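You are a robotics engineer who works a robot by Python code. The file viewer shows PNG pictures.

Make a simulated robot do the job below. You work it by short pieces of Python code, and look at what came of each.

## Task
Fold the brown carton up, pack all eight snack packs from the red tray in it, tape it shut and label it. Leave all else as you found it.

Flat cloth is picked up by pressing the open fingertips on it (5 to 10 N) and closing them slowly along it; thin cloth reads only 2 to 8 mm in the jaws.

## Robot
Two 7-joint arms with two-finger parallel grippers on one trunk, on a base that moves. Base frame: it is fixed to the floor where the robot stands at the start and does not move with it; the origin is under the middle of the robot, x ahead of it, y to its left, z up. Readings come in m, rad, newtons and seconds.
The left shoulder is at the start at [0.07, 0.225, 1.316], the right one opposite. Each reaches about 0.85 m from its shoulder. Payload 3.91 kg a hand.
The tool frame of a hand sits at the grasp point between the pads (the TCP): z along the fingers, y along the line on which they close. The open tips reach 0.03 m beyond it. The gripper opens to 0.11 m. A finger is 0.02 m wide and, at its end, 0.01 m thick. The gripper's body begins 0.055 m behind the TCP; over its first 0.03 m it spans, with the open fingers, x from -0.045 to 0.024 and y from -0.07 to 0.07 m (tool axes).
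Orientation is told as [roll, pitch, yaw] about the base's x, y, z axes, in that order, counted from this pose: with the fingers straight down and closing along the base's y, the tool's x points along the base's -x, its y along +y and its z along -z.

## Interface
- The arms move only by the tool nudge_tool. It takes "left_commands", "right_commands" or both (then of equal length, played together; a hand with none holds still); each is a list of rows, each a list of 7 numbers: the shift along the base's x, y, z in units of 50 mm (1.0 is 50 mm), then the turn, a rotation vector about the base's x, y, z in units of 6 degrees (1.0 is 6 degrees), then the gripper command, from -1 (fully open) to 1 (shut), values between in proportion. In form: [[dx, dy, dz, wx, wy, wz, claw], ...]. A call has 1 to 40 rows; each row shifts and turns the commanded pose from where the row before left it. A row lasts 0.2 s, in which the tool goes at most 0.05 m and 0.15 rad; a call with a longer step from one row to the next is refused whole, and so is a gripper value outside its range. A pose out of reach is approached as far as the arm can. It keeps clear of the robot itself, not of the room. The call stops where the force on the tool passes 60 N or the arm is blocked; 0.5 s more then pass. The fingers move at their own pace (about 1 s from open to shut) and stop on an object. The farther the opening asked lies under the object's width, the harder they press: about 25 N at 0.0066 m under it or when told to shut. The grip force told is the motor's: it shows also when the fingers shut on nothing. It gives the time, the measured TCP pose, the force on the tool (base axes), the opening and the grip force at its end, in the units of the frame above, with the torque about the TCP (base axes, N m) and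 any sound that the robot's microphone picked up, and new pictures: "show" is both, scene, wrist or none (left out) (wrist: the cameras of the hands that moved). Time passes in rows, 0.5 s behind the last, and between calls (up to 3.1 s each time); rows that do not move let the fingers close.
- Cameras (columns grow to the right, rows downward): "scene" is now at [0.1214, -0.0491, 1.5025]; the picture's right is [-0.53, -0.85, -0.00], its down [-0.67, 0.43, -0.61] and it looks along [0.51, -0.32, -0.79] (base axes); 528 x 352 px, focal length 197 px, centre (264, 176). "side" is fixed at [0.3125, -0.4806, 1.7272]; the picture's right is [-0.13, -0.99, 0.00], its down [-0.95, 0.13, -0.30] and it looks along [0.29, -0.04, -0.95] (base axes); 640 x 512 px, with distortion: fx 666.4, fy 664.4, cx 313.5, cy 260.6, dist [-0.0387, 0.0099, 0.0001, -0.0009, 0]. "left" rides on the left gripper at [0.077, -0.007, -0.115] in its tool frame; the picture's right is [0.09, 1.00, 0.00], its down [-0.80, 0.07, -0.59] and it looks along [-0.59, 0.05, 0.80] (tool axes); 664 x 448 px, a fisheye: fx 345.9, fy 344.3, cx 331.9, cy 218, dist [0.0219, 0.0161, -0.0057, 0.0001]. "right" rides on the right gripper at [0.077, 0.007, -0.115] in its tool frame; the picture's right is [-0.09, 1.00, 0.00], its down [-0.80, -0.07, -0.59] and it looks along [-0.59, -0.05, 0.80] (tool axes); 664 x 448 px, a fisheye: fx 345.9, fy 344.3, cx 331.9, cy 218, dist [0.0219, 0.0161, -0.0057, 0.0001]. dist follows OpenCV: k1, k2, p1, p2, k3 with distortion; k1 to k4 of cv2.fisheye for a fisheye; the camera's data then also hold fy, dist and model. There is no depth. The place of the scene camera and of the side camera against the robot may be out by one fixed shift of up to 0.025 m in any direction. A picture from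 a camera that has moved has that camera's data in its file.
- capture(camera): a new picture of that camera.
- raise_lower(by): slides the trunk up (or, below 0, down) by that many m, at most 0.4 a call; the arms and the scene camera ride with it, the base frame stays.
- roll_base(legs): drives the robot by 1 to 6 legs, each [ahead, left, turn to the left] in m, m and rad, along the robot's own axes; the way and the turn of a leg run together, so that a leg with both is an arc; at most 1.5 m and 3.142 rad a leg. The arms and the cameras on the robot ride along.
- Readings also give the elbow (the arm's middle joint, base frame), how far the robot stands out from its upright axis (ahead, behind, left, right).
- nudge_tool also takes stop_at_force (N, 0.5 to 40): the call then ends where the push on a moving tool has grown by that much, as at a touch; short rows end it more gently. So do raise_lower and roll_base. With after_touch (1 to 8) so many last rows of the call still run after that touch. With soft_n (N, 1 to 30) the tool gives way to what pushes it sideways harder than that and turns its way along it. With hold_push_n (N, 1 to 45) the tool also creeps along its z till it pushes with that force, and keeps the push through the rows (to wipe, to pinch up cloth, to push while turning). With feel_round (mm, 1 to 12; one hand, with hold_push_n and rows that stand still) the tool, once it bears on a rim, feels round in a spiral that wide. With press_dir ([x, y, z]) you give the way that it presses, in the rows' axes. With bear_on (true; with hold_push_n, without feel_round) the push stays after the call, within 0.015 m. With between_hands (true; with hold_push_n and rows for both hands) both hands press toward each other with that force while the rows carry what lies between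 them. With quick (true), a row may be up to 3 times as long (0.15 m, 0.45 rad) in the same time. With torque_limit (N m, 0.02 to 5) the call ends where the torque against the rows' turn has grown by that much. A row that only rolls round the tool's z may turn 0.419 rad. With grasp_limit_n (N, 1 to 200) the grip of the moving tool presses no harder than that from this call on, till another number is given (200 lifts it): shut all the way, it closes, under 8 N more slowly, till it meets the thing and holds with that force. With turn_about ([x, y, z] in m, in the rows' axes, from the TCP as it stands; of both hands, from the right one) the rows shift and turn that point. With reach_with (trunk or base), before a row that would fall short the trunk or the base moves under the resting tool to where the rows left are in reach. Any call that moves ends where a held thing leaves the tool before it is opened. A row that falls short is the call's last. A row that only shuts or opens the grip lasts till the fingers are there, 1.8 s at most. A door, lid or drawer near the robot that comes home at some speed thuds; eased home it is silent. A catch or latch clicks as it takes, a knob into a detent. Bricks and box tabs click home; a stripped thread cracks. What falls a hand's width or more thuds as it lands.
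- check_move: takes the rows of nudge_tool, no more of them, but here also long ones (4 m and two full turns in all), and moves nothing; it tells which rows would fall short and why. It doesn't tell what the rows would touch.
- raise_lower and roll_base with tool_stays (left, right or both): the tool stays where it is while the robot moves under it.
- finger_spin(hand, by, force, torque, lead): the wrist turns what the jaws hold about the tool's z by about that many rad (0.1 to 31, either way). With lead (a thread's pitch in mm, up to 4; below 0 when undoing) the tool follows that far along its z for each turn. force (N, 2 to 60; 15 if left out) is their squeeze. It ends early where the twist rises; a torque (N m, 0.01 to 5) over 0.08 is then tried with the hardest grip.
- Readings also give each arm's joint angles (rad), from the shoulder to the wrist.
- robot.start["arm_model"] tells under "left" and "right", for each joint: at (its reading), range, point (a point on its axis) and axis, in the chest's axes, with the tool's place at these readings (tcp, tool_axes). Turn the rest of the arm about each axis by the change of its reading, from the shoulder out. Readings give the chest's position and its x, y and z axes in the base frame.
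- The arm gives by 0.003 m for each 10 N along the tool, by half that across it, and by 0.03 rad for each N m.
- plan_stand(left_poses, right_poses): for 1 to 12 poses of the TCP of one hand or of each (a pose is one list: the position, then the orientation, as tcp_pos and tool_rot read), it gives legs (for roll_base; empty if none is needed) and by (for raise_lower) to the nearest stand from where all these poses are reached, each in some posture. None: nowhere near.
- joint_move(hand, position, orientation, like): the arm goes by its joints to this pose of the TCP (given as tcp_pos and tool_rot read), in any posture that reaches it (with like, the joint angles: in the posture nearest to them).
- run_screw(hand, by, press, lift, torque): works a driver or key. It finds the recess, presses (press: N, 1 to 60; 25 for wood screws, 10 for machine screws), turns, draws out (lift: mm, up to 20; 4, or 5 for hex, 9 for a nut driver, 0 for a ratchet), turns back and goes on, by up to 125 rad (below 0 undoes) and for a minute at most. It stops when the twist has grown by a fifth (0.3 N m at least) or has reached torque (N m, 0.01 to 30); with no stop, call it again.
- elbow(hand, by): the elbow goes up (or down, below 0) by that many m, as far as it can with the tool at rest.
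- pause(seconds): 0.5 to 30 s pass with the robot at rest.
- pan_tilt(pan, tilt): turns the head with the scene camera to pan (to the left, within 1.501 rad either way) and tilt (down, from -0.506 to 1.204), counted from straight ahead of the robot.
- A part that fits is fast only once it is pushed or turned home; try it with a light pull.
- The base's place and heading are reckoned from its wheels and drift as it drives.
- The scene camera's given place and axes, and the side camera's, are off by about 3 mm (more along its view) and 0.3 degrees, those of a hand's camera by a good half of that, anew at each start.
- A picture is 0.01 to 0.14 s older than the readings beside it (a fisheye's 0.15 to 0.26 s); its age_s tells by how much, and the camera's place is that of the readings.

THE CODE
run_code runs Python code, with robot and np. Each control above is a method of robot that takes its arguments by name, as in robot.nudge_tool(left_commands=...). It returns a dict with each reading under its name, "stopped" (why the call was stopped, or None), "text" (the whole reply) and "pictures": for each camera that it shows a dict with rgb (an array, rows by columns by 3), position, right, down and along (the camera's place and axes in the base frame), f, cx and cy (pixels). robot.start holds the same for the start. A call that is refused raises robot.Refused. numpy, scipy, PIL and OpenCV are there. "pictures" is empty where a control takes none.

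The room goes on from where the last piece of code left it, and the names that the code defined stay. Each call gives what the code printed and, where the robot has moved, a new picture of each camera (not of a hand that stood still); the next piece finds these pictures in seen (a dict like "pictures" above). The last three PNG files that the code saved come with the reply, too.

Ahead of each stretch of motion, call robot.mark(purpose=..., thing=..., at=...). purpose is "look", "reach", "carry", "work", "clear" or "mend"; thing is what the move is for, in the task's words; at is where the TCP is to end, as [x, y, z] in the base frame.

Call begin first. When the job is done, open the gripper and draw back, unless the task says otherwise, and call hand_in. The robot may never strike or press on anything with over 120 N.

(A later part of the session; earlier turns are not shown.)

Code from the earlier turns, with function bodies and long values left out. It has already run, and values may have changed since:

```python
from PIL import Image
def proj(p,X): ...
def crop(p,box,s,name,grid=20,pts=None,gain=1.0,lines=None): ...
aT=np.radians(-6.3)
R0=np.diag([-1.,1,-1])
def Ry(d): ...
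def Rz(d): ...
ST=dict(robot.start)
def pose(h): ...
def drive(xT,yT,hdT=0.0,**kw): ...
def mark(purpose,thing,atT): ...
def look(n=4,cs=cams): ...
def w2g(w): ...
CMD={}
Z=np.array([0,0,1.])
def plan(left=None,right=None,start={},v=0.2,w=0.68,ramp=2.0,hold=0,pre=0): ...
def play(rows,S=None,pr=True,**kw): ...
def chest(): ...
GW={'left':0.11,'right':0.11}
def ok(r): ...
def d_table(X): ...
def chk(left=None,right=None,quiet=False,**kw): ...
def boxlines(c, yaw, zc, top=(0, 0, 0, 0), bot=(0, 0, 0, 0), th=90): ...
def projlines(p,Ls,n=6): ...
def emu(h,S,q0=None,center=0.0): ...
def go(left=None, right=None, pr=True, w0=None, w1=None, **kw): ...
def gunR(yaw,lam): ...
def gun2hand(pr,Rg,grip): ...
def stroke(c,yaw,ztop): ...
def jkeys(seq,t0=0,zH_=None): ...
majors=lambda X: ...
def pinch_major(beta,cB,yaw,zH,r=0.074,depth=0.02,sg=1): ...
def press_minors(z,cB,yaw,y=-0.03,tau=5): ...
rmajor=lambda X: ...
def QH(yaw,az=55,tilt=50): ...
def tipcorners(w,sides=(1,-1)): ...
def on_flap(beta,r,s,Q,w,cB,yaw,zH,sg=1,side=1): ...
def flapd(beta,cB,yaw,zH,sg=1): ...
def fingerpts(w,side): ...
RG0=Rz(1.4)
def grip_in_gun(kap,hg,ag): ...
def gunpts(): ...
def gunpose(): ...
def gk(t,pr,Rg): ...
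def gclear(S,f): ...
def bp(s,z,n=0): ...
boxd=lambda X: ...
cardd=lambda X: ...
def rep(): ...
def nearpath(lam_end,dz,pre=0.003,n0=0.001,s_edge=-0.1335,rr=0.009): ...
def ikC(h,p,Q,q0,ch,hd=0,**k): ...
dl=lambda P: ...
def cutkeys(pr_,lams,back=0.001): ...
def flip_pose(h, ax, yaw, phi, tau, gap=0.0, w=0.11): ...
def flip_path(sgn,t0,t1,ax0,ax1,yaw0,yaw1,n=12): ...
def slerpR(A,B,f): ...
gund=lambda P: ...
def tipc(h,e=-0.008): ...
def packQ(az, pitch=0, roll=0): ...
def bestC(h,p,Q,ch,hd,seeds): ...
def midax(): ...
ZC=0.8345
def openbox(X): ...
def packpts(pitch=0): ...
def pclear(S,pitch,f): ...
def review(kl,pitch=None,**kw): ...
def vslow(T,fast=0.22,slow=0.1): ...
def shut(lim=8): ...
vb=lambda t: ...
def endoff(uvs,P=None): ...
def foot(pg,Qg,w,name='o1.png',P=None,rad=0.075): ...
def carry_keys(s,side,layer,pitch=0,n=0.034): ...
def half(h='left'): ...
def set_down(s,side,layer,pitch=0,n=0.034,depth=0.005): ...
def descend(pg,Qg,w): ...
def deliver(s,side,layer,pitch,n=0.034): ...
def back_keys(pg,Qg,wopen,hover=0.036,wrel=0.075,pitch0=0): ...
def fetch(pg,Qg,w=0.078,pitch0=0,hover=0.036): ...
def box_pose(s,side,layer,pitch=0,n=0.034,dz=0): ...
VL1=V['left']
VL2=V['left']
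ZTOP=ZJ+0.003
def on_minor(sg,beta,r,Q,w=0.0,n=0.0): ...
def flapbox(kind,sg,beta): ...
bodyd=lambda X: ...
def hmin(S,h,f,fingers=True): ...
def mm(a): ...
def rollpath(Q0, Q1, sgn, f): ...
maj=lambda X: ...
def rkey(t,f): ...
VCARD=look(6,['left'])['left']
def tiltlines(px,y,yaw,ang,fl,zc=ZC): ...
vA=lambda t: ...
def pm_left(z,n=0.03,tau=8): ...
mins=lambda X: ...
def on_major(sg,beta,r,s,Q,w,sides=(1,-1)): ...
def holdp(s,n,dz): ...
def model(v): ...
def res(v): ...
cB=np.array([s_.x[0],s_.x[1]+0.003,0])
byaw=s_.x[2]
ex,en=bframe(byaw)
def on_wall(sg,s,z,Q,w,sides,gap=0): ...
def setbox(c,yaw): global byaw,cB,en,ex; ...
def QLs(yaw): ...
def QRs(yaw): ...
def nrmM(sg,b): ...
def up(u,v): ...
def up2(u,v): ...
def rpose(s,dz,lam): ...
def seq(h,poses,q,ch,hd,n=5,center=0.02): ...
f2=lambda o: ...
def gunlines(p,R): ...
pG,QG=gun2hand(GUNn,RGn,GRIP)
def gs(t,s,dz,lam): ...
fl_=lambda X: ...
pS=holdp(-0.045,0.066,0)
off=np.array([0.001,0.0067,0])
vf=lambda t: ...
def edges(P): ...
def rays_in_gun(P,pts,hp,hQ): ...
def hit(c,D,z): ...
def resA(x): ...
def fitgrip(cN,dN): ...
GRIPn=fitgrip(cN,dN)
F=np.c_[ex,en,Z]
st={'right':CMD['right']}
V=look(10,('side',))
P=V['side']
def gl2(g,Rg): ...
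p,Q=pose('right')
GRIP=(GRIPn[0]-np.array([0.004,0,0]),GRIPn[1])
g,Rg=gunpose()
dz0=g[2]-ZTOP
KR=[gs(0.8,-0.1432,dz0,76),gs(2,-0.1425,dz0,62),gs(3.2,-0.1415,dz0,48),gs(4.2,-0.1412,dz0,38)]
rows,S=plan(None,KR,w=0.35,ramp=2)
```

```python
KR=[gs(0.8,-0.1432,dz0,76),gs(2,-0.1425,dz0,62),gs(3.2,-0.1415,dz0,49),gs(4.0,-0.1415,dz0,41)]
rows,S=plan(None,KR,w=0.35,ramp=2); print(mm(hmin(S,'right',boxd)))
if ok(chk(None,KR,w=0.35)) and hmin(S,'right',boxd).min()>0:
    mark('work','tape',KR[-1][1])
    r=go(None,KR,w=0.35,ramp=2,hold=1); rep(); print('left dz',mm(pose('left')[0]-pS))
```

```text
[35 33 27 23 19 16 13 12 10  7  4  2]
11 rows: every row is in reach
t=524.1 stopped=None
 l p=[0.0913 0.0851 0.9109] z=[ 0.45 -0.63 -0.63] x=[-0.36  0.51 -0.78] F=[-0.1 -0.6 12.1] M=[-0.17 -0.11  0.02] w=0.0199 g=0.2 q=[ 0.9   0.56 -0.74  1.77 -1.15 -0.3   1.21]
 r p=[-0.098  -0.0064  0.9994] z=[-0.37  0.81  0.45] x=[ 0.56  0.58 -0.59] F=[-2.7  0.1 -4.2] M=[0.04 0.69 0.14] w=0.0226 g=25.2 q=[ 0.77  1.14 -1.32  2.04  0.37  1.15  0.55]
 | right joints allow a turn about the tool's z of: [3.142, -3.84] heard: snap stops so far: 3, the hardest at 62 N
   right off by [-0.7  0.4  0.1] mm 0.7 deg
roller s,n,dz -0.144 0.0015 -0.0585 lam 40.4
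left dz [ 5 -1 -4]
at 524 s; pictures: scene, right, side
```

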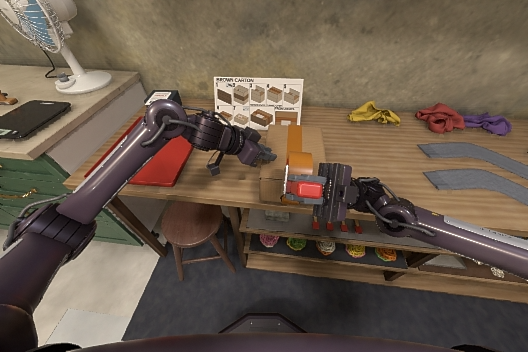

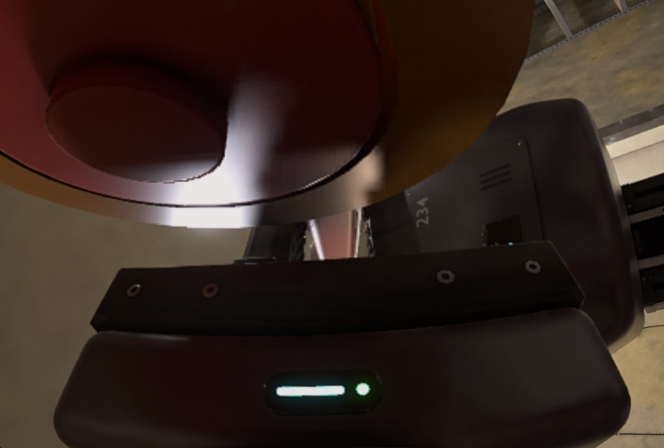

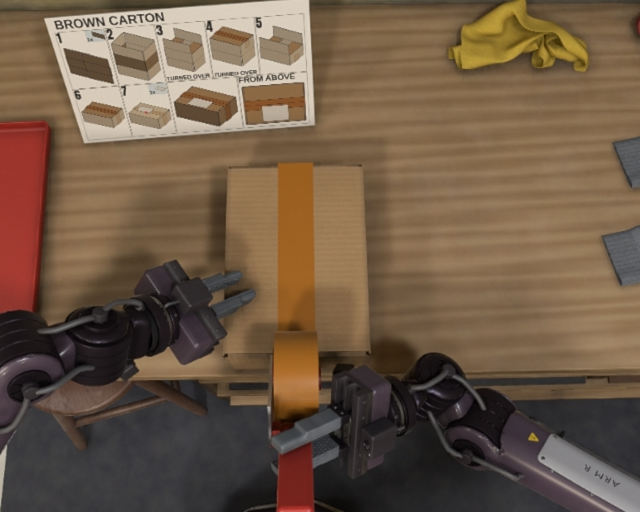

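```python
print(type(VCARD), VCARD.keys() if isinstance(VCARD,dict) else '')
PC=VCARD if 'rgb' in VCARD else VCARD['left']
Image.fromarray(PC['rgb']).resize((1328,896),Image.BICUBIC).save('a.png')
V=look(10,('side',)); crop(V['side'],(70,60,320,145),6,'b.png',grid=0,gain=1.0)
ims=[]
for X in (VL1,VL2):
    Pp=X if 'rgb' in X else X['left']; ims.append(Pp['rgb'])
Image.fromarray(np.vstack(ims)).save('c.png')
```

```text
<class 'dict'> dict_keys(['position', 'right', 'down', 'along', 'f', 'cx', 'cy', 'fy', 'dist', 'model', 'age_s', 'rgb'])
at 524 s; pictures: a.png, b.png, c.png
```

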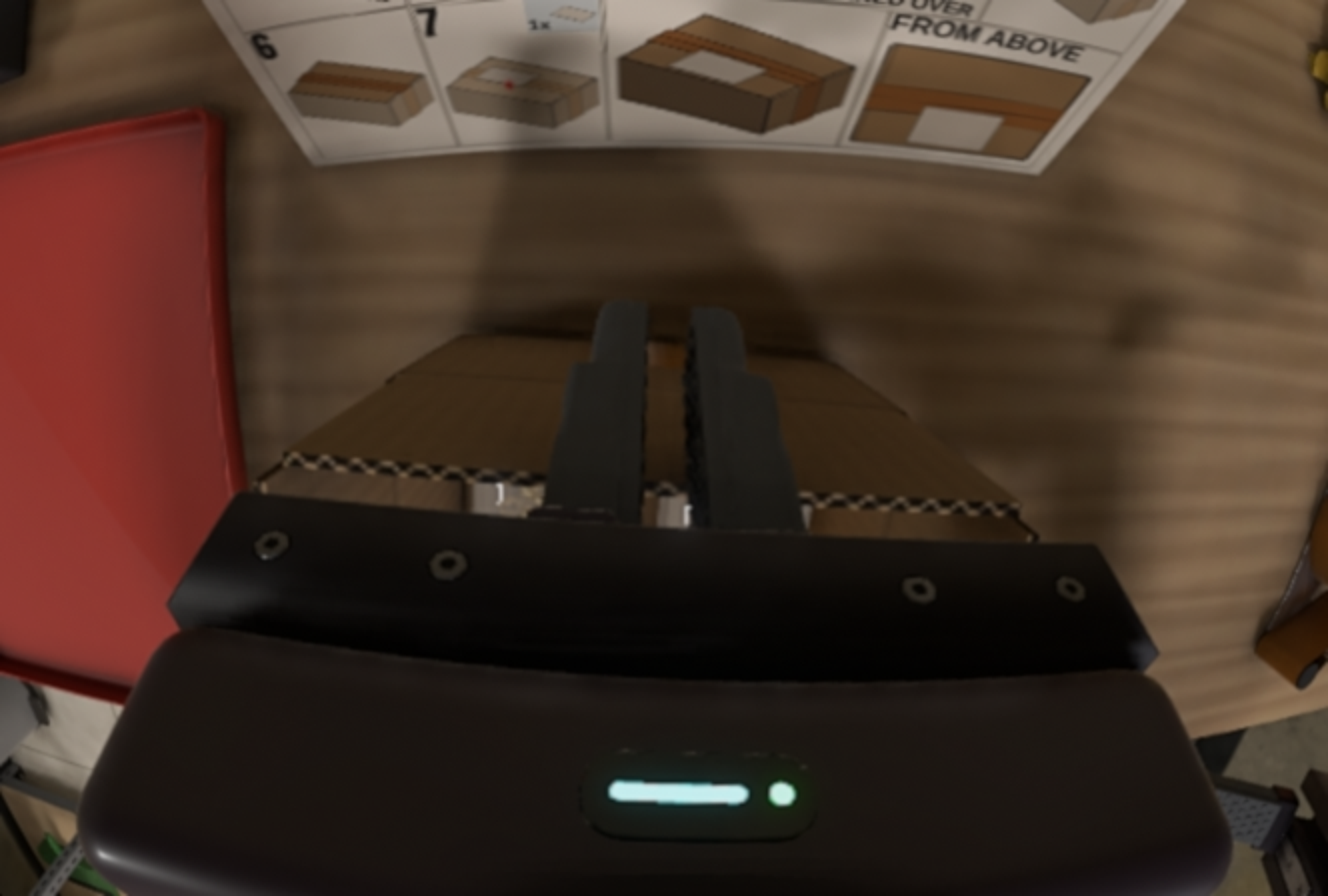

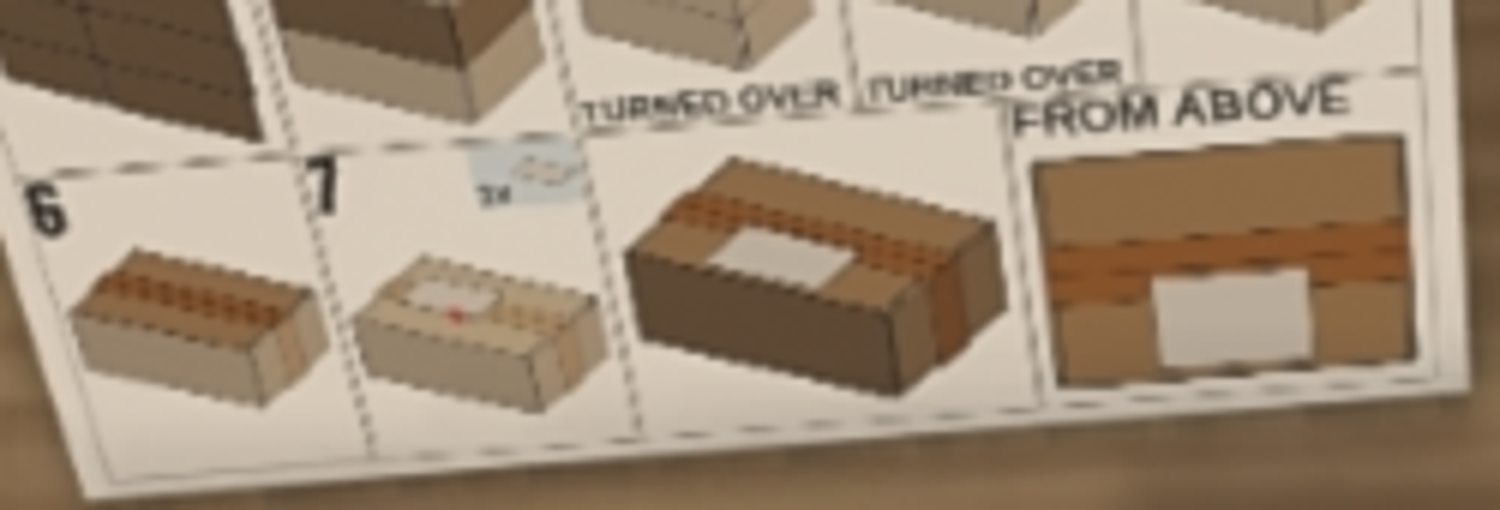

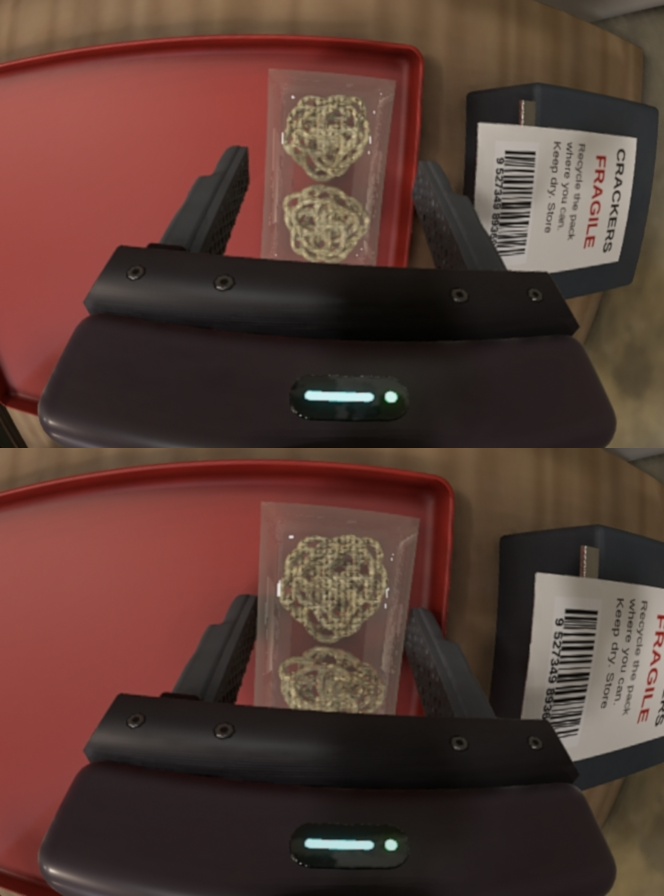

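```python
def QL_(az,pitch,roll=0):
    z=Rz(az)@np.array([np.cos(np.radians(pitch)),0,-np.sin(np.radians(pitch))]); x=Rz(az)@np.array([0,-1.,0]); return np.c_[x,np.cross(z,x),z]@Rz(roll)
pPick=np.array([0.371,0.603,0.866]); QPick=QL_(6,4)
QPl=QL_(byaw-90,12); pPl=bp(0.057,ZTOP-0.002,0.052)-QPl[:,2]*(0.114-0.014+0.03)
QPin=Ry(-15)@R0; pPin=bp(0.045,ZTOP+0.03,0.052)
print(pPl,QPin.round(2))
qL=np.array(ST['left_joint angles']); qRg=np.array([1.3,1.31,-1.45,1.54,-0.83,-0.24,1.8]); pl,Ql_=pose('left')
res=[]
for bx in (-0.36,-0.41,-0.46):
  for by in (0.10,0.18,0.26):
    for hd in (-10,0,10):
      for cz in (1.1,1.2):
        ch=np.array([bx-0.004,by,cz])
        q0,e,m,_=ikC('left',pl+Z*0.05+[0.05,0.15,0],Ql_,qL,ch,hd,it=30,center=0.02)
        o=seq('left',[(pl+Z*0.05+[0.05,0.15,0],Ql_),(pPick-QPick[:,2]*0.07+Z*0.02,QPick),(pPick,QPick),(pPl+Z*0.05,QPl),(pPl,QPl),(pPl-ex*0.04,QPl)],q0,ch,hd,n=3)
        q,e,m,_=ikC('right',pPin,QPin,qRg,ch,hd,it=40,center=0.02)
        E=max([x[1] for x in o]+[e]); M=min([x[2] for x in o[1:]]+[m])
        res.append((E<1e-3,round(M,2),bx,by,hd,cz,[round(x[2],2) for x in o],round(m,2),o[1][0].round(2),o[3][0].round(2)))
res.sort(key=lambda t:(-t[0],-t[1]))
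for x in res[:12]: print(x[:6],[float(v) for v in x[6]],x[7],x[8],x[9])
```

```text
[0.0751 0.0528 0.914 ] [[-0.97  0.    0.26]
 [ 0.    1.    0.  ]
 [-0.26  0.   -0.97]]
Traceback (most recent call last):
  File "code211", line 19, in <module>
    res.sort(key=lambda t:(-t[0],-t[1]))
    ~~~~~~~~^^^^^^^^^^^^^^^^^^^^^^^^^^^^
  File "code211", line 19, in <lambda>
    res.sort(key=lambda t:(-t[0],-t[1]))
                           ^^^^^
TypeError: The numpy boolean negative, the `-` operator, is not supported, use the `~` operator or the logical_not function instead.
at 524 s; pictures: none, as the robot has not moved
```

```python
res.sort(key=lambda t:(-int(t[0]),-float(t[1])))
for x in res[:14]: print([float(v) for v in x[:6]],[float(v) for v in x[6]],x[7],x[8],x[9])
```

```text
[1.0, 0.16, -0.36, 0.1, -10.0, 1.2] [0.2, 0.37, 0.28, 0.3, 0.34] 0.16 [ 0.22  0.74 -0.05  0.96  0.07  0.21  2.33] [-0.3  -0.07 -0.92  1.97  1.09 -0.09  1.2 ]
[1.0, 0.16, -0.41, 0.1, -10.0, 1.2] [0.63, 0.58, 0.16, 0.24, 0.33] 0.17 [ 0.53  0.63  0.04  0.62 -0.13  0.3   2.04] [-0.17 -0.08 -0.84  1.89  1.04 -0.19  1.25]
[1.0, 0.15, -0.36, 0.1, 0.0, 1.2] [0.65, 0.75, 0.2, 0.24, 0.31] 0.15 [ 0.51  0.49 -0.01  0.78 -0.16  0.22  1.96] [-0.23 -0.11 -1.02  1.87  1.04 -0.13  1.21]
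[1.0, 0.12, -0.46, 0.18, -10.0, 1.2] [0.81, 0.43, 0.12, 0.15, 0.18] 0.2 [ 0.72  0.47  0.03  0.47 -0.09  0.28  1.87] [ 0.16 -0.21 -0.92  1.5   1.17 -0.29  1.39]
[1.0, 0.09, -0.41, 0.1, -10.0, 1.1] [0.17, 0.39, 0.09, 0.14, 0.2] 0.13 [ 0.4   0.79 -0.01  1.01 -0.11  0.04  2.28] [-0.08 -0.19 -0.9   2.08  1.19 -0.31  0.92]
[1.0, 0.08, -0.36, 0.18, -10.0, 1.2] [0.46, 0.62, 0.08, 0.1, 0.14] 0.19 [ 0.15  0.61 -0.01  1.18  0.12  0.06  2.2 ] [-0.18 -0.27 -1.    1.7   1.18 -0.03  1.22]
[1.0, 0.08, -0.41, 0.18, -10.0, 1.2] [0.62, 0.84, 0.08, 0.12, 0.15] 0.2 [ 0.39  0.51  0.06  0.91 -0.01  0.13  2.01] [-0.01 -0.25 -0.95  1.61  1.18 -0.16  1.29]
[1.0, 0.08, -0.41, 0.18, 0.0, 1.2] [0.75, 0.63, 0.08, 0.09, 0.12] 0.18 [ 0.65  0.34 -0.07  0.67 -0.07  0.19  1.86] [ 0.09 -0.29 -1.11  1.47  1.18 -0.24  1.37]
[1.0, 0.07, -0.41, 0.1, 0.0, 1.1] [0.58, 0.71, 0.07, 0.12, 0.18] 0.14 [ 0.7   0.56 -0.13  0.81 -0.18  0.05  2.07] [ 0.02 -0.22 -1.02  1.94  1.18 -0.38  0.99]
[1.0, 0.07, -0.46, 0.1, -10.0, 1.1] [0.41, 0.59, 0.12, 0.18, 0.23] 0.07 [ 0.73  0.7  -0.09  0.64 -0.17  0.14  2.12] [ 0.1  -0.15 -0.82  1.96  1.18 -0.45  1.03]
[1.0, 0.07, -0.46, 0.26, 0.0, 1.1] [0.8, 0.68, 0.09, 0.09, 0.07] 0.16 [ 0.76  0.28 -0.22  0.83  0.05 -0.08  1.92] [ 1.23 -0.31 -1.91  1.22  1.09 -1.54  2.38]
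[1.0, 0.06, -0.46, 0.18, -10.0, 1.1] [0.51, 0.65, 0.06, 0.07, 0.07] 0.15 [ 0.58  0.61 -0.08  0.93 -0.05 -0.04  2.12] [ 0.24 -0.3  -0.92  1.68  1.29 -0.4   1.1 ]
[1.0, 0.05, -0.36, 0.1, 0.0, 1.1] [0.31, 0.47, 0.05, 0.09, 0.17] 0.14 [ 0.46  0.7  -0.16  1.12 -0.1  -0.02  2.27] [-0.18 -0.23 -1.09  2.06  1.16 -0.24  0.89]
[1.0, 0.04, -0.36, 0.18, 10.0, 1.2] [0.72, 0.63, 0.04, 0.05, 0.07] 0.15 [ 0.62  0.23 -0.2   0.77 -0.06  0.15  1.86] [-0.05 -0.34 -1.26  1.47  1.14 -0.16  1.32]
at 524 s; pictures: none, as the robot has not moved
```

```python
QPl=QL_(byaw-90,19); pPl=bp(0.055,ZTOP-0.002,0.052)-QPl[:,2]*(0.114-0.013+0.03)
def QW(az,tilt): return Rz(az)@Ry(-tilt)@Rz(180)@R0
print(QW(0,20).round(2))
def wpose(s,n,dz,Q): return bp(s,ZTOP+dz,n)-Q[:,2]*0.03
res=[]
for bx,by,hd,cz in [(bx,by,hd,cz) for bx in (-0.46,-0.52) for by in (-0.04,0.03) for hd in (0,7) for cz in (1.1,1.2)]:
    ch=np.array([bx-0.004,by,cz]); ch1=np.array([-0.374,0.05,cz])
    q0,e,m,_=ikC('left',pl+Z*0.05+[0.05,0.15,0],Ql_,qL,ch1,7,it=30,center=0.02)
    o=seq('left',[(pl+Z*0.05+[0.05,0.15,0],Ql_),(pPick-QPick[:,2]*0.07+Z*0.02,QPick),(pPick,QPick)],q0,ch1,7,n=3)
    o2=seq('left',[(pPick+ch-ch1+Z*0.05,QPick),(pPl+Z*0.05,QPl),(pPl,QPl),(pPl-ex*0.04,QPl)],o[-1][0],ch,hd,n=3)
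    s=''
    for tilt in (20,30):
        Qw=QW(8,tilt); q,_,_,_=ikC('right',pG+Z*0.12,QG,qRg,np.array([-0.456,0.019,cz]),7,it=20,center=0.02)
        P_=[(pG+Z*0.1+(wpose(0.05,0.0,0.06,Qw)-pG-Z*0.1)*u,rollpath(QG,Qw,-1,u)) for u in np.linspace(0,1,5)]+[(wpose(0.05,0.052,0,Qw),Qw),(wpose(-0.05,0.052,0,Qw),Qw)]
        o3=seq('right',P_,q,ch,hd,n=3); s+=' | R%d '%tilt+f2(o3[-2:])+' '+str(o3[-2][0].round(1))
    print((bx,by,hd,cz),'pick',f2(o[-1:]),'place',f2(o2),'elb',o2[1][3][3].round(2),'wr',o2[1][3][5].round(2),s)
```

```text
[[ 0.94 -0.    0.34]
 [-0.   -1.    0.  ]
 [ 0.34 -0.   -0.94]]
(-0.46, -0.04, 0, 1.1) pick 0.000/0.67 place 0.000/0.16 0.000/0.29 0.000/0.18 elb [-0.18  0.36  0.97] wr [-0.1   0.05  0.99]  | R20 0.000/0.09 0.000/0.21 [ 1.9 -0.3 -2.   0.7 -1.2  0.3 -0.7] | R30 0.000/0.27 0.000/0.22 [ 1.8 -0.1 -1.9  1.  -1.2 -0.  -0.6]
(-0.46, -0.04, 0, 1.2) pick 0.014/0.15 place 0.378/0.11 0.003/0.30 0.000/0.12 elb [-0.18  0.36  1.06] wr [-0.1   0.05  0.99]  | R20 0.000/0.10 0.000/0.21 [ 1.6 -0.3 -1.9  0.6 -1.2  0.  -0.8] | R30 0.000/0.29 0.000/0.22 [ 1.6 -0.1 -1.7  0.9 -1.1 -0.3 -0.7]
(-0.46, -0.04, 7, 1.1) pick 0.000/0.67 place 0.000/0.35 0.000/0.38 0.000/0.12 elb [-0.25  0.33  0.89] wr [-0.1   0.05  0.99]  | R20 0.000/0.24 0.000/0.22 [ 1.9 -0.1 -2.   0.9 -1.2  0.2 -0.6] | R30 0.000/0.28 0.000/0.22 [ 1.9  0.1 -1.9  1.2 -1.2 -0.1 -0.5]
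(-0.46, -0.04, 7, 1.2) pick 0.014/0.15 place 0.292/0.00 0.000/0.23 0.000/0.47 elb [-0.41  0.19  0.9 ] wr [-0.1   0.05  0.99]  | R20 0.000/0.27 0.000/0.22 [ 1.6 -0.  -1.9  0.9 -1.2 -0.  -0.6] | R30 0.000/0.32 0.000/0.21 [ 1.6  0.1 -1.8  1.1 -1.1 -0.3 -0.6]
(-0.46, 0.03, 0, 1.1) pick 0.000/0.67 place 0.000/0.08 0.000/0.17 0.000/0.22 elb [-0.32  0.2   0.81] wr [-0.1   0.05  0.99]  | R20 0.000/0.26 0.000/0.24 [ 1.9 -0.  -2.   1.  -1.2  0.2 -0.6] | R30 0.000/0.30 0.000/0.25 [ 1.9  0.1 -1.9  1.2 -1.1 -0.1 -0.6]
(-0.46, 0.03, 0, 1.2) pick 0.014/0.15 place 0.310/0.03 0.000/0.16 0.000/0.07 elb [-0.13  0.35  1.08] wr [-0.1   0.05  0.99]  | R20 0.000/0.29 0.000/0.25 [ 1.6 -0.  -1.8  0.9 -1.1 -0.  -0.7] | R30 0.000/0.36 0.000/0.25 [ 1.6  0.1 -1.8  1.2 -1.1 -0.3 -0.7]
(-0.46, 0.03, 7, 1.1) pick 0.000/0.67 place 0.000/0.28 0.000/0.36 0.000/0.33 elb [-0.17  0.37  0.98] wr [-0.1   0.05  0.99]  | R20 0.000/0.24 0.000/0.23 [ 1.9  0.2 -2.   1.2 -1.2  0.2 -0.6] | R30 0.000/0.27 0.000/0.23 [ 1.9  0.3 -1.9  1.4 -1.2 -0.1 -0.5]
(-0.46, 0.03, 7, 1.2) pick 0.014/0.15 place 0.360/0.00 0.388/0.00 0.399/0.00 elb [-0.24  0.19  0.97] wr [-0.    0.09  0.77]  | R20 0.000/0.28 0.000/0.24 [ 1.7  0.2 -1.9  1.1 -1.2 -0.1 -0.6] | R30 0.000/0.32 0.000/0.23 [ 1.6  0.3 -1.8  1.3 -1.1 -0.4 -0.6]
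(-0.52, -0.04, 0, 1.1) pick 0.000/0.67 place 0.000/0.48 0.000/0.50 0.000/0.37 elb [-0.3   0.29  0.86] wr [-0.1   0.05  0.99]  | R20 0.030/0.00 0.004/0.00 [ 1.9 -0.4 -2.5  0.5 -0.9  0.7 -0.5] | R30 0.000/0.04 0.000/0.21 [ 1.7 -0.4 -1.9  0.4 -1.1  0.1 -0.9]
(-0.52, -0.04, 0, 1.2) pick 0.014/0.15 place 0.374/0.00 0.308/0.06 0.000/0.48 elb [-0.27  0.35  1.02] wr [-0.1   0.05  0.99]  | R20 0.035/0.00 0.007/0.00 [ 1.6 -0.4 -2.4  0.4 -0.9  0.5 -0.5] | R30 0.000/0.03 0.000/0.23 [ 1.5 -0.4 -1.7  0.3 -1.  -0.2 -1.1]
(-0.52, -0.04, 7, 1.1) pick 0.000/0.67 place 0.000/0.59 0.000/0.60 0.000/0.51 elb [-0.33  0.27  0.85] wr [-0.1   0.05  0.99]  | R20 0.000/0.08 0.000/0.22 [ 1.8 -0.3 -2.4  0.4 -1.1  0.7 -0.6] | R30 0.000/0.28 0.000/0.20 [ 1.8 -0.  -1.8  0.8 -1.2 -0.1 -0.7]
(-0.52, -0.04, 7, 1.2) pick 0.014/0.15 place 0.337/0.00 0.317/0.00 0.345/0.00 elb [-0.26  0.12  1.  ] wr [0.01 0.03 0.82]  | R20 0.000/0.07 0.000/0.27 [ 1.6 -0.3 -2.4  0.3 -1.   0.5 -0.6] | R30 0.000/0.36 0.000/0.24 [ 1.5 -0.  -1.7  0.7 -1.1 -0.3 -0.9]
(-0.52, 0.03, 0, 1.1) pick 0.000/0.67 place 0.000/0.28 0.000/0.32 0.000/0.03 elb [-0.25  0.33  0.89] wr [-0.1   0.05  0.99]  | R20 0.000/0.09 0.000/0.24 [ 1.8 -0.3 -2.3  0.4 -1.1  0.6 -0.8] | R30 0.000/0.32 0.000/0.24 [ 1.8 -0.  -1.8  0.8 -1.1 -0.  -0.8]
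(-0.52, 0.03, 0, 1.2) pick 0.014/0.15 place 0.344/0.19 0.015/0.52 0.000/0.29 elb [-0.25  0.35  0.99] wr [-0.1   0.05  0.99]  | R20 0.000/0.08 0.000/0.28 [ 1.6 -0.3 -2.3  0.3 -1.   0.5 -0.8] | R30 0.000/0.38 0.000/0.29 [ 1.5 -0.  -1.7  0.8 -1.  -0.2 -0.9]
(-0.52, 0.03, 7, 1.1) pick 0.000/0.67 place 0.000/0.47 0.000/0.49 0.000/0.25 elb [-0.28  0.31  0.87] wr [-0.1   0.05  0.99]  | R20 0.000/0.21 0.000/0.21 [ 1.8  0.  -2.   0.7 -1.2  0.2 -0.8] | R30 0.000/0.29 0.000/0.23 [ 1.8  0.2 -1.8  1.1 -1.1 -0.1 -0.7]
(-0.52, 0.03, 7, 1.2) pick 0.014/0.15 place 0.368/0.00 0.367/0.00 0.402/0.00 elb [-0.27  0.19  1.  ] wr [0.01 0.1  0.83]  | R20 0.000/0.28 0.000/0.23 [ 1.6  0.  -1.8  0.7 -1.2  0.  -0.9] | R30 0.000/0.37 0.000/0.27 [ 1.5  0.2 -1.7  1.  -1.1 -0.3 -0.8]
at 524 s; pictures: none, as the robot has not moved
```

```python
g0,Rg0=gunpose(); GH=np.array([0.1003,-0.337,0.809]); RH=Rz(np.degrees(np.arctan2(RG0[1,0],RG0[0,0]))); print(np.degrees(np.arctan2(RG0[1,0],RG0[0,0])))
KR=[gk(0.6,g0-ex*0.018+Z*0.008,Rg0),gk(1.6,[-0.022,-0.095,0.868],slerpR(Rg0,RH,0.14)),gk(3.0,[0.03,-0.255,0.895],slerpR(Rg0,RH,0.62)),gk(4.2,GH+[-0.004,0,0.045],slerpR(Rg0,RH,0.98)),gk(4.9,GH+Z*0.007,RH)]
pl,Ql_=pose('left'); pW=np.array([0.19,0.53,0.955]); QWp=QL_(6,12)
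KL=[(0.6,pl,Ql_,None),(1.3,pl+Z*0.03+en*0.02,Ql_,None),(3.0,np.array([0.125,0.31,0.975]),slerpR(Ql_,QWp,0.52),0.026),(4.9,pW,QWp,0.03)]
st={'right':CMD['right']}
rows,S=plan(KL,KR,start=st,v=0.22,w=0.65); print(len(rows['right']))
for nm,f in (('box',boxd),('table',d_table)): print(nm,'gun',mm(gclear(S['right'],f)),'\n   R',mm(hmin(S,'right',f)),'\n   L',mm(hmin(S,'left',f)))
print('card L',mm(hmin(S,'left',cardd)).min())
good=ok(chk(KL,KR,start=st,v=0.22,w=0.65))
for h in ('left','right'):
    o=emu(h,S[h]); print(h,f2(o[::3]),o[-1][0].round(2),'elbow',o[-1][3][3].round(2),'min z',min(x[3][3:6,2].min() for x in o).round(2))
```

```text
1.4000000000000001
25
box gun [ -5  15  14  12  10  11  29  41  52  62  74  84  95 107 122 136 152 164 180 205 224 231 232 232 232 232] 
   R [  2  14  31  53  66  75  85  95 106 118 129 136 137 137 140 145 154 166 172 180 191 200 201 202 203 203] 
   L [ -5  -5  16  27  37  51  67  83  99 116 133 151 170 189 203 212 221 229 238 248 261 278 295 310 324 331]
table gun [39 48 65 73 73 68 64 62 62 63 66 70 76 82 87 88 86 83 79 72 63 49 34 22 11  7] 
   R [ 83  93 116 130 136 136 137 139 142 147 154 160 166 171 174 172 167 161 143 118  91  63  44  29  17  12] 
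   L [104 104 125 136 144 145 140 136 132 129 128 128 129 130 133 136 137 135 134 132 129 127 124 121 119 118]
card L 250
25 rows: every row is in reach
left 0.000/0.31 0.000/0.26 0.000/0.45 0.000/0.59 0.000/0.59 0.000/0.64 0.000/0.70 0.000/0.82 0.000/0.72 [ 0.4   0.64  0.12  1.53 -0.52 -0.43  2.28] elbow [-0.32  0.44  0.88] min z 0.88
right 0.000/0.38 0.000/0.25 0.000/0.29 0.000/0.36 0.000/0.51 0.000/0.75 0.000/0.51 0.000/0.46 0.000/0.50 [ 1.18  0.92 -1.05  0.96 -0.96 -0.31  1.41] elbow [-0.14 -0.4   1.03] min z 0.92
at 524 s; pictures: scene, side
```

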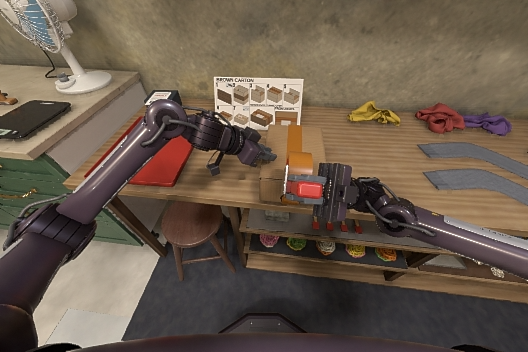

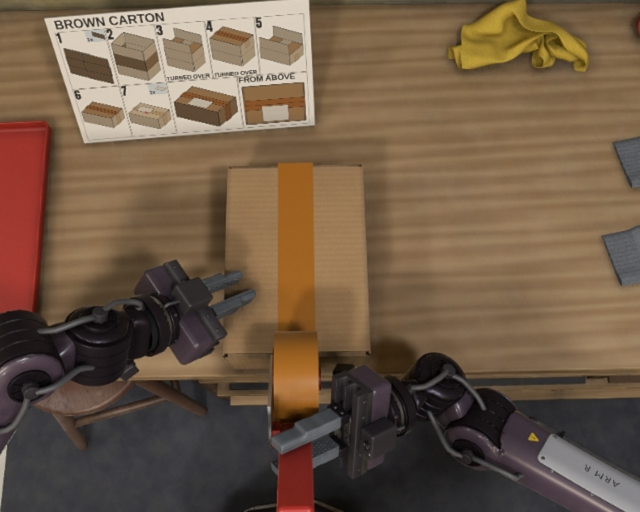

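```python
KR=[gk(0.6,g0-ex*0.02+Z*0.008,Rg0),gk(1.6,[-0.032,-0.095,0.868],slerpR(Rg0,RH,0.14)),gk(3.0,[0.025,-0.255,0.895],slerpR(Rg0,RH,0.62)),gk(4.2,GH+[-0.004,0,0.045],slerpR(Rg0,RH,0.98)),gk(4.9,GH+Z*0.008,RH)]
KL=[(0.9,pl,Ql_,None),(1.5,pl+Z*0.03+en*0.02,Ql_,None),(3.1,np.array([0.125,0.31,0.975]),slerpR(Ql_,QWp,0.52),0.026),(4.9,pW,QWp,0.03)]
rows,S=plan(KL,KR,start=st,v=0.22,w=0.65); a=gclear(S['right'],boxd); print(mm(a)[:8])
if ok(chk(KL,KR,start=st,v=0.22,w=0.65)) and a[1:].min()>0.008:
    mark('carry','tape gun',gk(0,GH,RH)[1])
    r=play(rows,S)
    if not r['stopped']:
        p,Q=pose('right'); r=go(None,[(1,p-Z*0.013,Q,None)],v=0.015,ramp=1,stop_at_force=3.5)
        print(gunpose()[0].round(4))
V=look(4,('side','scene','left'))
crop(V['scene'],(245,115,345,215),8,'a.png',grid=0,gain=1.3)
crop(V['left'],(200,0,600,300),2.8,'b.png',grid=20,gain=1.3)
```

```text
[-5 17 18 19 21 19 34 42]
25 rows: every row is in reach
t=530.8 stopped=None
 l p=[0.1903 0.5301 0.9495] z=[ 0.98  0.08 -0.2 ] x=[ 0.09 -1.    0.  ] F=[-0.8 -0.2  0.2] M=[-0.01  0.04  0.  ] w=0.0295 g=0.1 q=[ 0.4   0.62  0.13  1.5  -0.52 -0.39  2.25]
 r p=[ 0.2949 -0.365   0.8243] z=[ 0.57 -0.01 -0.82] x=[-0.82 -0.07 -0.57] F=[ 0.2 -0.2 -4.3] M=[ 0.1  -0.34  0.  ] w=0.0218 g=25.3 q=[ 1.18  0.91 -1.04  0.95 -0.96 -0.32  1.4 ]
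 | left joints allow a turn about the tool's z of: [6.109, -2.269] right joints allow a turn about the tool's z of: [5.934, -5.061] stops so far: 3, the hardest at 62 N
   left off by [ 0.3  0.1 -5.5] mm 1.1 deg
   right off by [0.7 0.9 0.2] mm 0.5 deg
t=532.5 stopped=stopped in row 5 (right hand): the force on the tool changed by as much as was asked; the commanded pose now lies on the row's line, as far along as the tool got
 l p=[0.1903 0.5302 0.9494] z=[ 0.98  0.08 -0.2 ] x=[ 0.09 -1.    0.  ] F=[-0.3 -0.8  0.2] M=[0.02 0.   0.  ] w=0.0295 g=0.0 q=[ 0.4   0.62  0.13  1.5  -0.52 -0.39  2.25]
 r p=[ 0.2941 -0.3651  0.8152] z=[ 0.57 -0.   -0.82] x=[-0.82 -0.07 -0.57] F=[-0.2 -0.  -3.5] M=[ 0.11 -0.17 -0.01] w=0.0218 g=24.9 q=[ 1.17  0.9  -1.04  0.94 -0.94 -0.32  1.4 ]
 | right joints allow a turn about the tool's z of: [5.934, -5.061] stops so far: 3, the hardest at 62 N stopped in row 5 (right hand): the force on the tool changed by as much as was asked; the commanded pose now lies on the row's line, as far along as the tool got
[ 0.1002 -0.3362  0.8087]
at 532 s; pictures: scene, right, left, side, a.png, b.png
```

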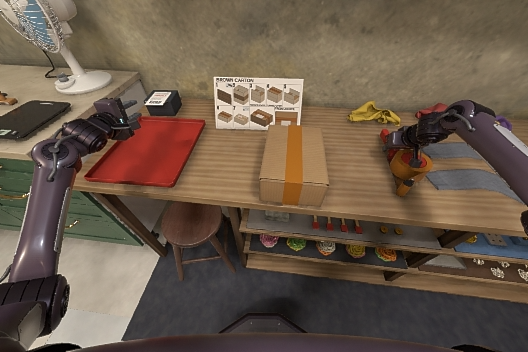

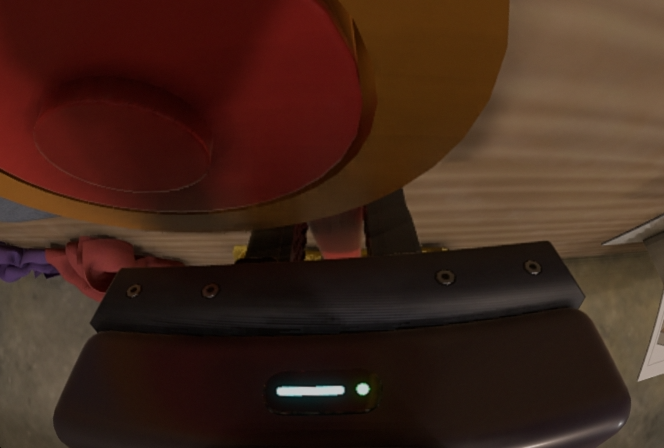

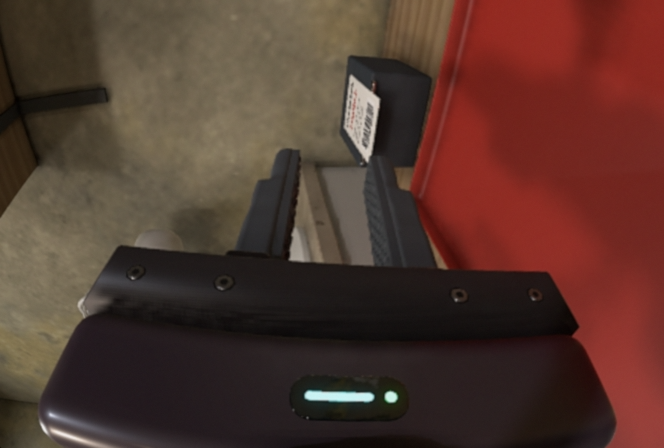

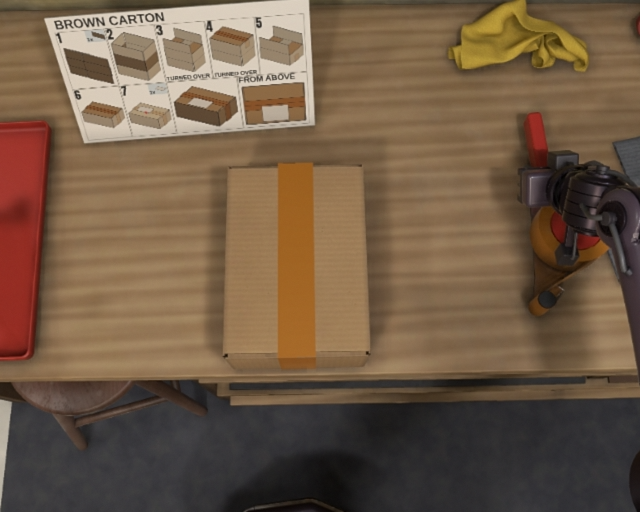

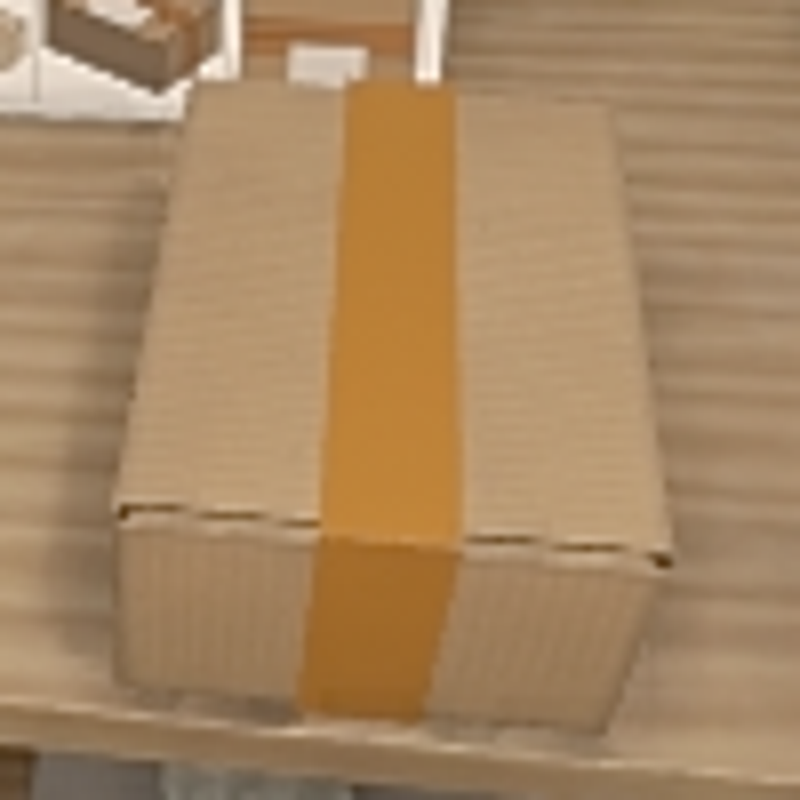

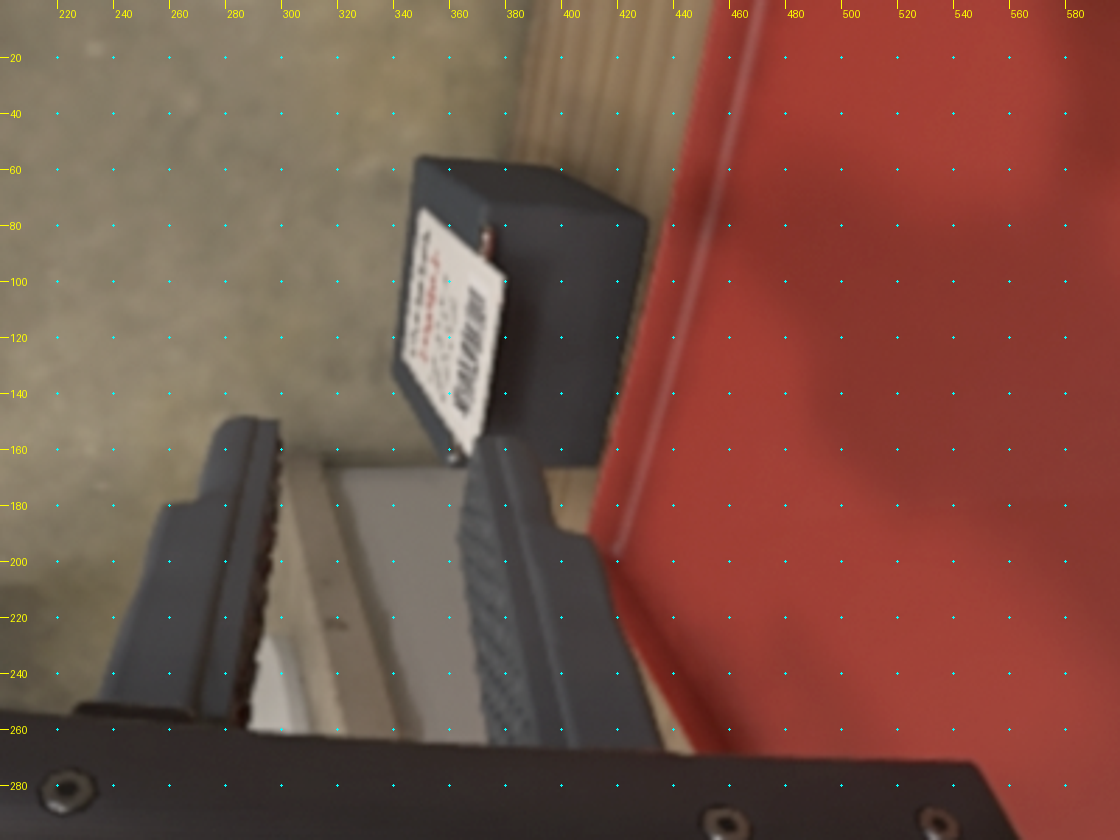

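```python
VW1=V['left']
LC0=np.array([[0.383,0.640,0.866],[0.388,0.56,0.866],[0.509,0.578,0.859],[0.50,0.653,0.859]])+[0.002,0.006,0]
print(proj(VW1,LC0).round(1))
p,Q=pose('right'); Qw=QW(8,22); pWait=np.array([0.235,-0.075,0.965])
p1=p-Q[:,2]*0.06+Z*0.008
KR=[(0.8,p-Q[:,2]*0.03+Z*0.002,Q,0.045),(1.6,p1,rollpath(Q,Qw,-1,0.02),0.045)]
for u,zz in ((0.12,0.94),(0.4,0.985),(0.7,0.99),(1.0,0.965)):
    uu=u; pp=p1+(pWait-p1)*uu; pp[2]=zz; KR.append((2.0+4*u,pp,rollpath(Q,Qw,-1,u),0.045-0.015*u))
rows,S=plan(None,KR,v=0.2,w=0.72); print(len(rows['right']))
GP=GH+gunpts()@RH.T
print('gun',mm(hmin(S,'right',gund)),'box',mm(hmin(S,'right',boxd)).min(),'card',mm(hmin(S,'right',cardd)).min(),'table',mm(hmin(S,'right',d_table)).min())
good=ok(chk(None,KR,v=0.2,w=0.72)); o=emu('right',S['right']); print(f2(o[::3]),o[-1][0].round(2))
```

```text
[[360.5 172. ]
 [371.6 102.3]
 [347.2  79.4]
 [341.6 132.7]]
26
gun [  4   6   8  10  33  64  85  97 107 116 125 134 142 149 157 164 172 181 190 201 212 222 232 240 248 253 255] box 44 card 193 table 4
26 rows: every row is in reach
0.000/0.50 0.000/0.30 0.000/0.10 0.000/0.01 0.000/0.00 0.000/0.00 0.000/0.00 0.000/0.01 0.000/0.04 [ 1.81  0.47 -1.6   1.13 -1.42 -0.07 -0.93]
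at 532 s; pictures: scene, side
```

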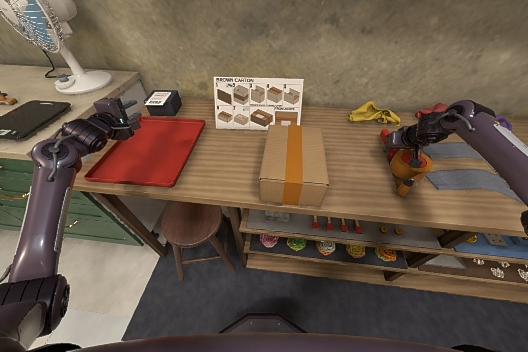

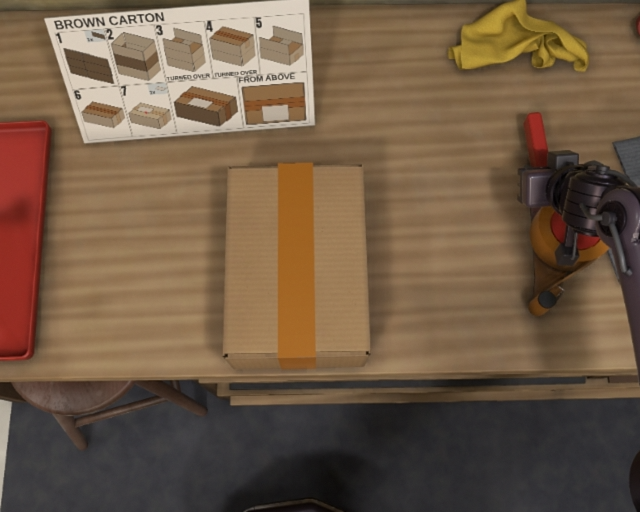

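```python
Qw=QW(8,26); pWait=np.array([0.245,-0.075,0.955]); GW['right']=0.0
KR=[(0.8,p-Q[:,2]*0.03+Z*0.002,Q,0.045),(1.6,p1,rollpath(Q,Qw,-1,0.02),0.045)]
for u,zz in ((0.12,0.925),(0.4,0.95),(0.7,0.957),(1.0,0.955)):
    pp=p1+(pWait-p1)*u; pp[2]=zz; KR.append((2.0+4*u,pp,Ry(-6*np.sin(np.pi*u))@rollpath(Q,Qw,-1,u),0.045-0.015*u))
GW['right']=0.045
rows,S=plan(None,KR,v=0.2,w=0.72)
print('gun',mm(hmin(S,'right',gund))[:8],'box',mm(hmin(S,'right',boxd)).min())
o=emu('right',S['right']); print(f2(o[::3]),o[-1][0].round(2))
GW['right']=0.0
_r={'right':[[0,0,0,0,0,0,1.0]]}
GW['right']=0.045
if min(x[2] for x in o)>0.02 and hmin(S,'right',boxd).min()>0.025 and hmin(S,'right',gund)[4:].min()>0.015 and ok(chk(None,KR,v=0.2,w=0.72)):
    mark('clear','tape gun',pWait)
    rows={'right':[[0,0,-0.025,0,0,0,1.0],[0,0,0,0,0,0,w2g(0.045)]]+rows['right']}
    r=play(rows,S)
else: GW['right']=0.0; print('not run')
```

```text
gun [ 7 11 13 39 61 75 83 90] box 35
0.000/0.47 0.000/0.26 0.000/0.22 0.000/0.20 0.000/0.17 0.000/0.13 0.000/0.10 0.000/0.08 0.000/0.05 [ 1.7   0.5  -1.45  1.15 -1.41 -0.23 -0.97]
25 rows: every row is in reach
t=539.9 stopped=None
 l p=[0.1913 0.5304 0.9513] z=[ 0.98  0.08 -0.2 ] x=[ 0.09 -1.    0.  ] F=[ 0.1  0.5 -0.4] M=[0.03 0.02 0.  ] w=0.0295 g=0.0 q=[ 0.4   0.62  0.13  1.5  -0.52 -0.39  2.25]
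 r p=[ 0.2448 -0.0756  0.953 ] z=[ 0.43  0.05 -0.9 ] x=[0.89 0.12 0.43] F=[ 0.5 -0.5 -0.7] M=[ 0.01 -0.05  0.01] w=0.0306 g=0.1 q=[ 1.79  0.48 -1.64  1.14 -1.33 -0.12 -0.93]
 | right joints allow a turn about the tool's z of: [4.014, -2.443] stops so far: 3, the hardest at 62 N
   right off by [-0.2 -0.6 -2. ] mm 0.6 deg
at 540 s; pictures: scene, right, side
```

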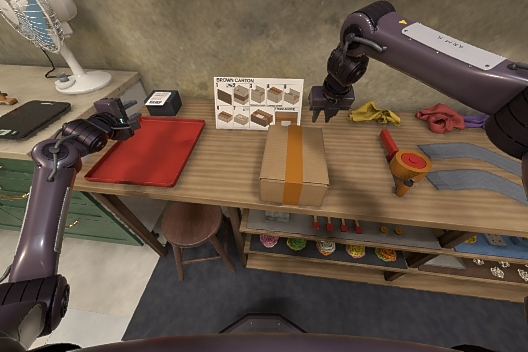

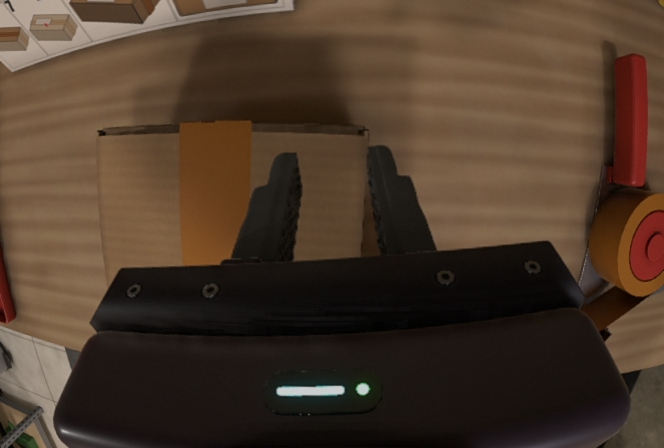

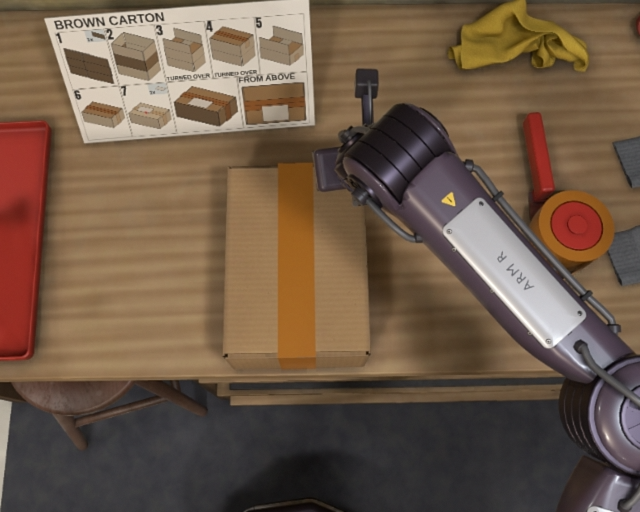

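```python
VW1=look(3,('left',))['left']
x,y,h=ST['robot x, y, heading']; hdT=np.degrees(h-aT)
mark('reach','label',pPick)
r=drive(-0.358,0.058,hdT)
V=look(4,('left','right','scene')); VW2=V['left']
crop(VW1,(320,40,440,190),6,'a.png',grid=10,gain=1.3)
u=proj(VW2,LC0); print(u.round(1)); 
crop(VW2,(330,0,500,200),5,'b.png',grid=10,gain=1.3)
crop(V['right'],(100,130,400,290),4,'c.png',grid=0,gain=1.8)
```

```text
t=541.3 stopped=None
 l p=[0.284  0.5638 0.9536] z=[ 0.98  0.08 -0.2 ] x=[ 0.09 -1.    0.  ] F=[-0.4 -1.   0.4] M=[ 0.01  0.02 -0.01] w=0.0295 g=0.1 q=[ 0.4   0.62  0.13  1.5  -0.53 -0.39  2.26]
 r p=[ 0.3385 -0.0419  0.9545] z=[ 0.43  0.05 -0.9 ] x=[0.89 0.12 0.43] F=[0.5 0.4 1.1] M=[ 0.03 -0.01 -0.04] w=0.0306 g=0.1 q=[ 1.79  0.48 -1.63  1.15 -1.34 -0.12 -0.93]
 | stops so far: 3, the hardest at 62 N
base T [-0.3569  0.0492] 6.930253574643905 chest [-0.3604  0.0535  1.0994] [0.735, 0.265, 0.516, 0.416]
[[398.3 200.9]
 [419.8 110. ]
 [374.9  77.9]
 [365.9 144.2]]
at 541 s; pictures: scene, right, left, side, a.png, b.png, c.png
```

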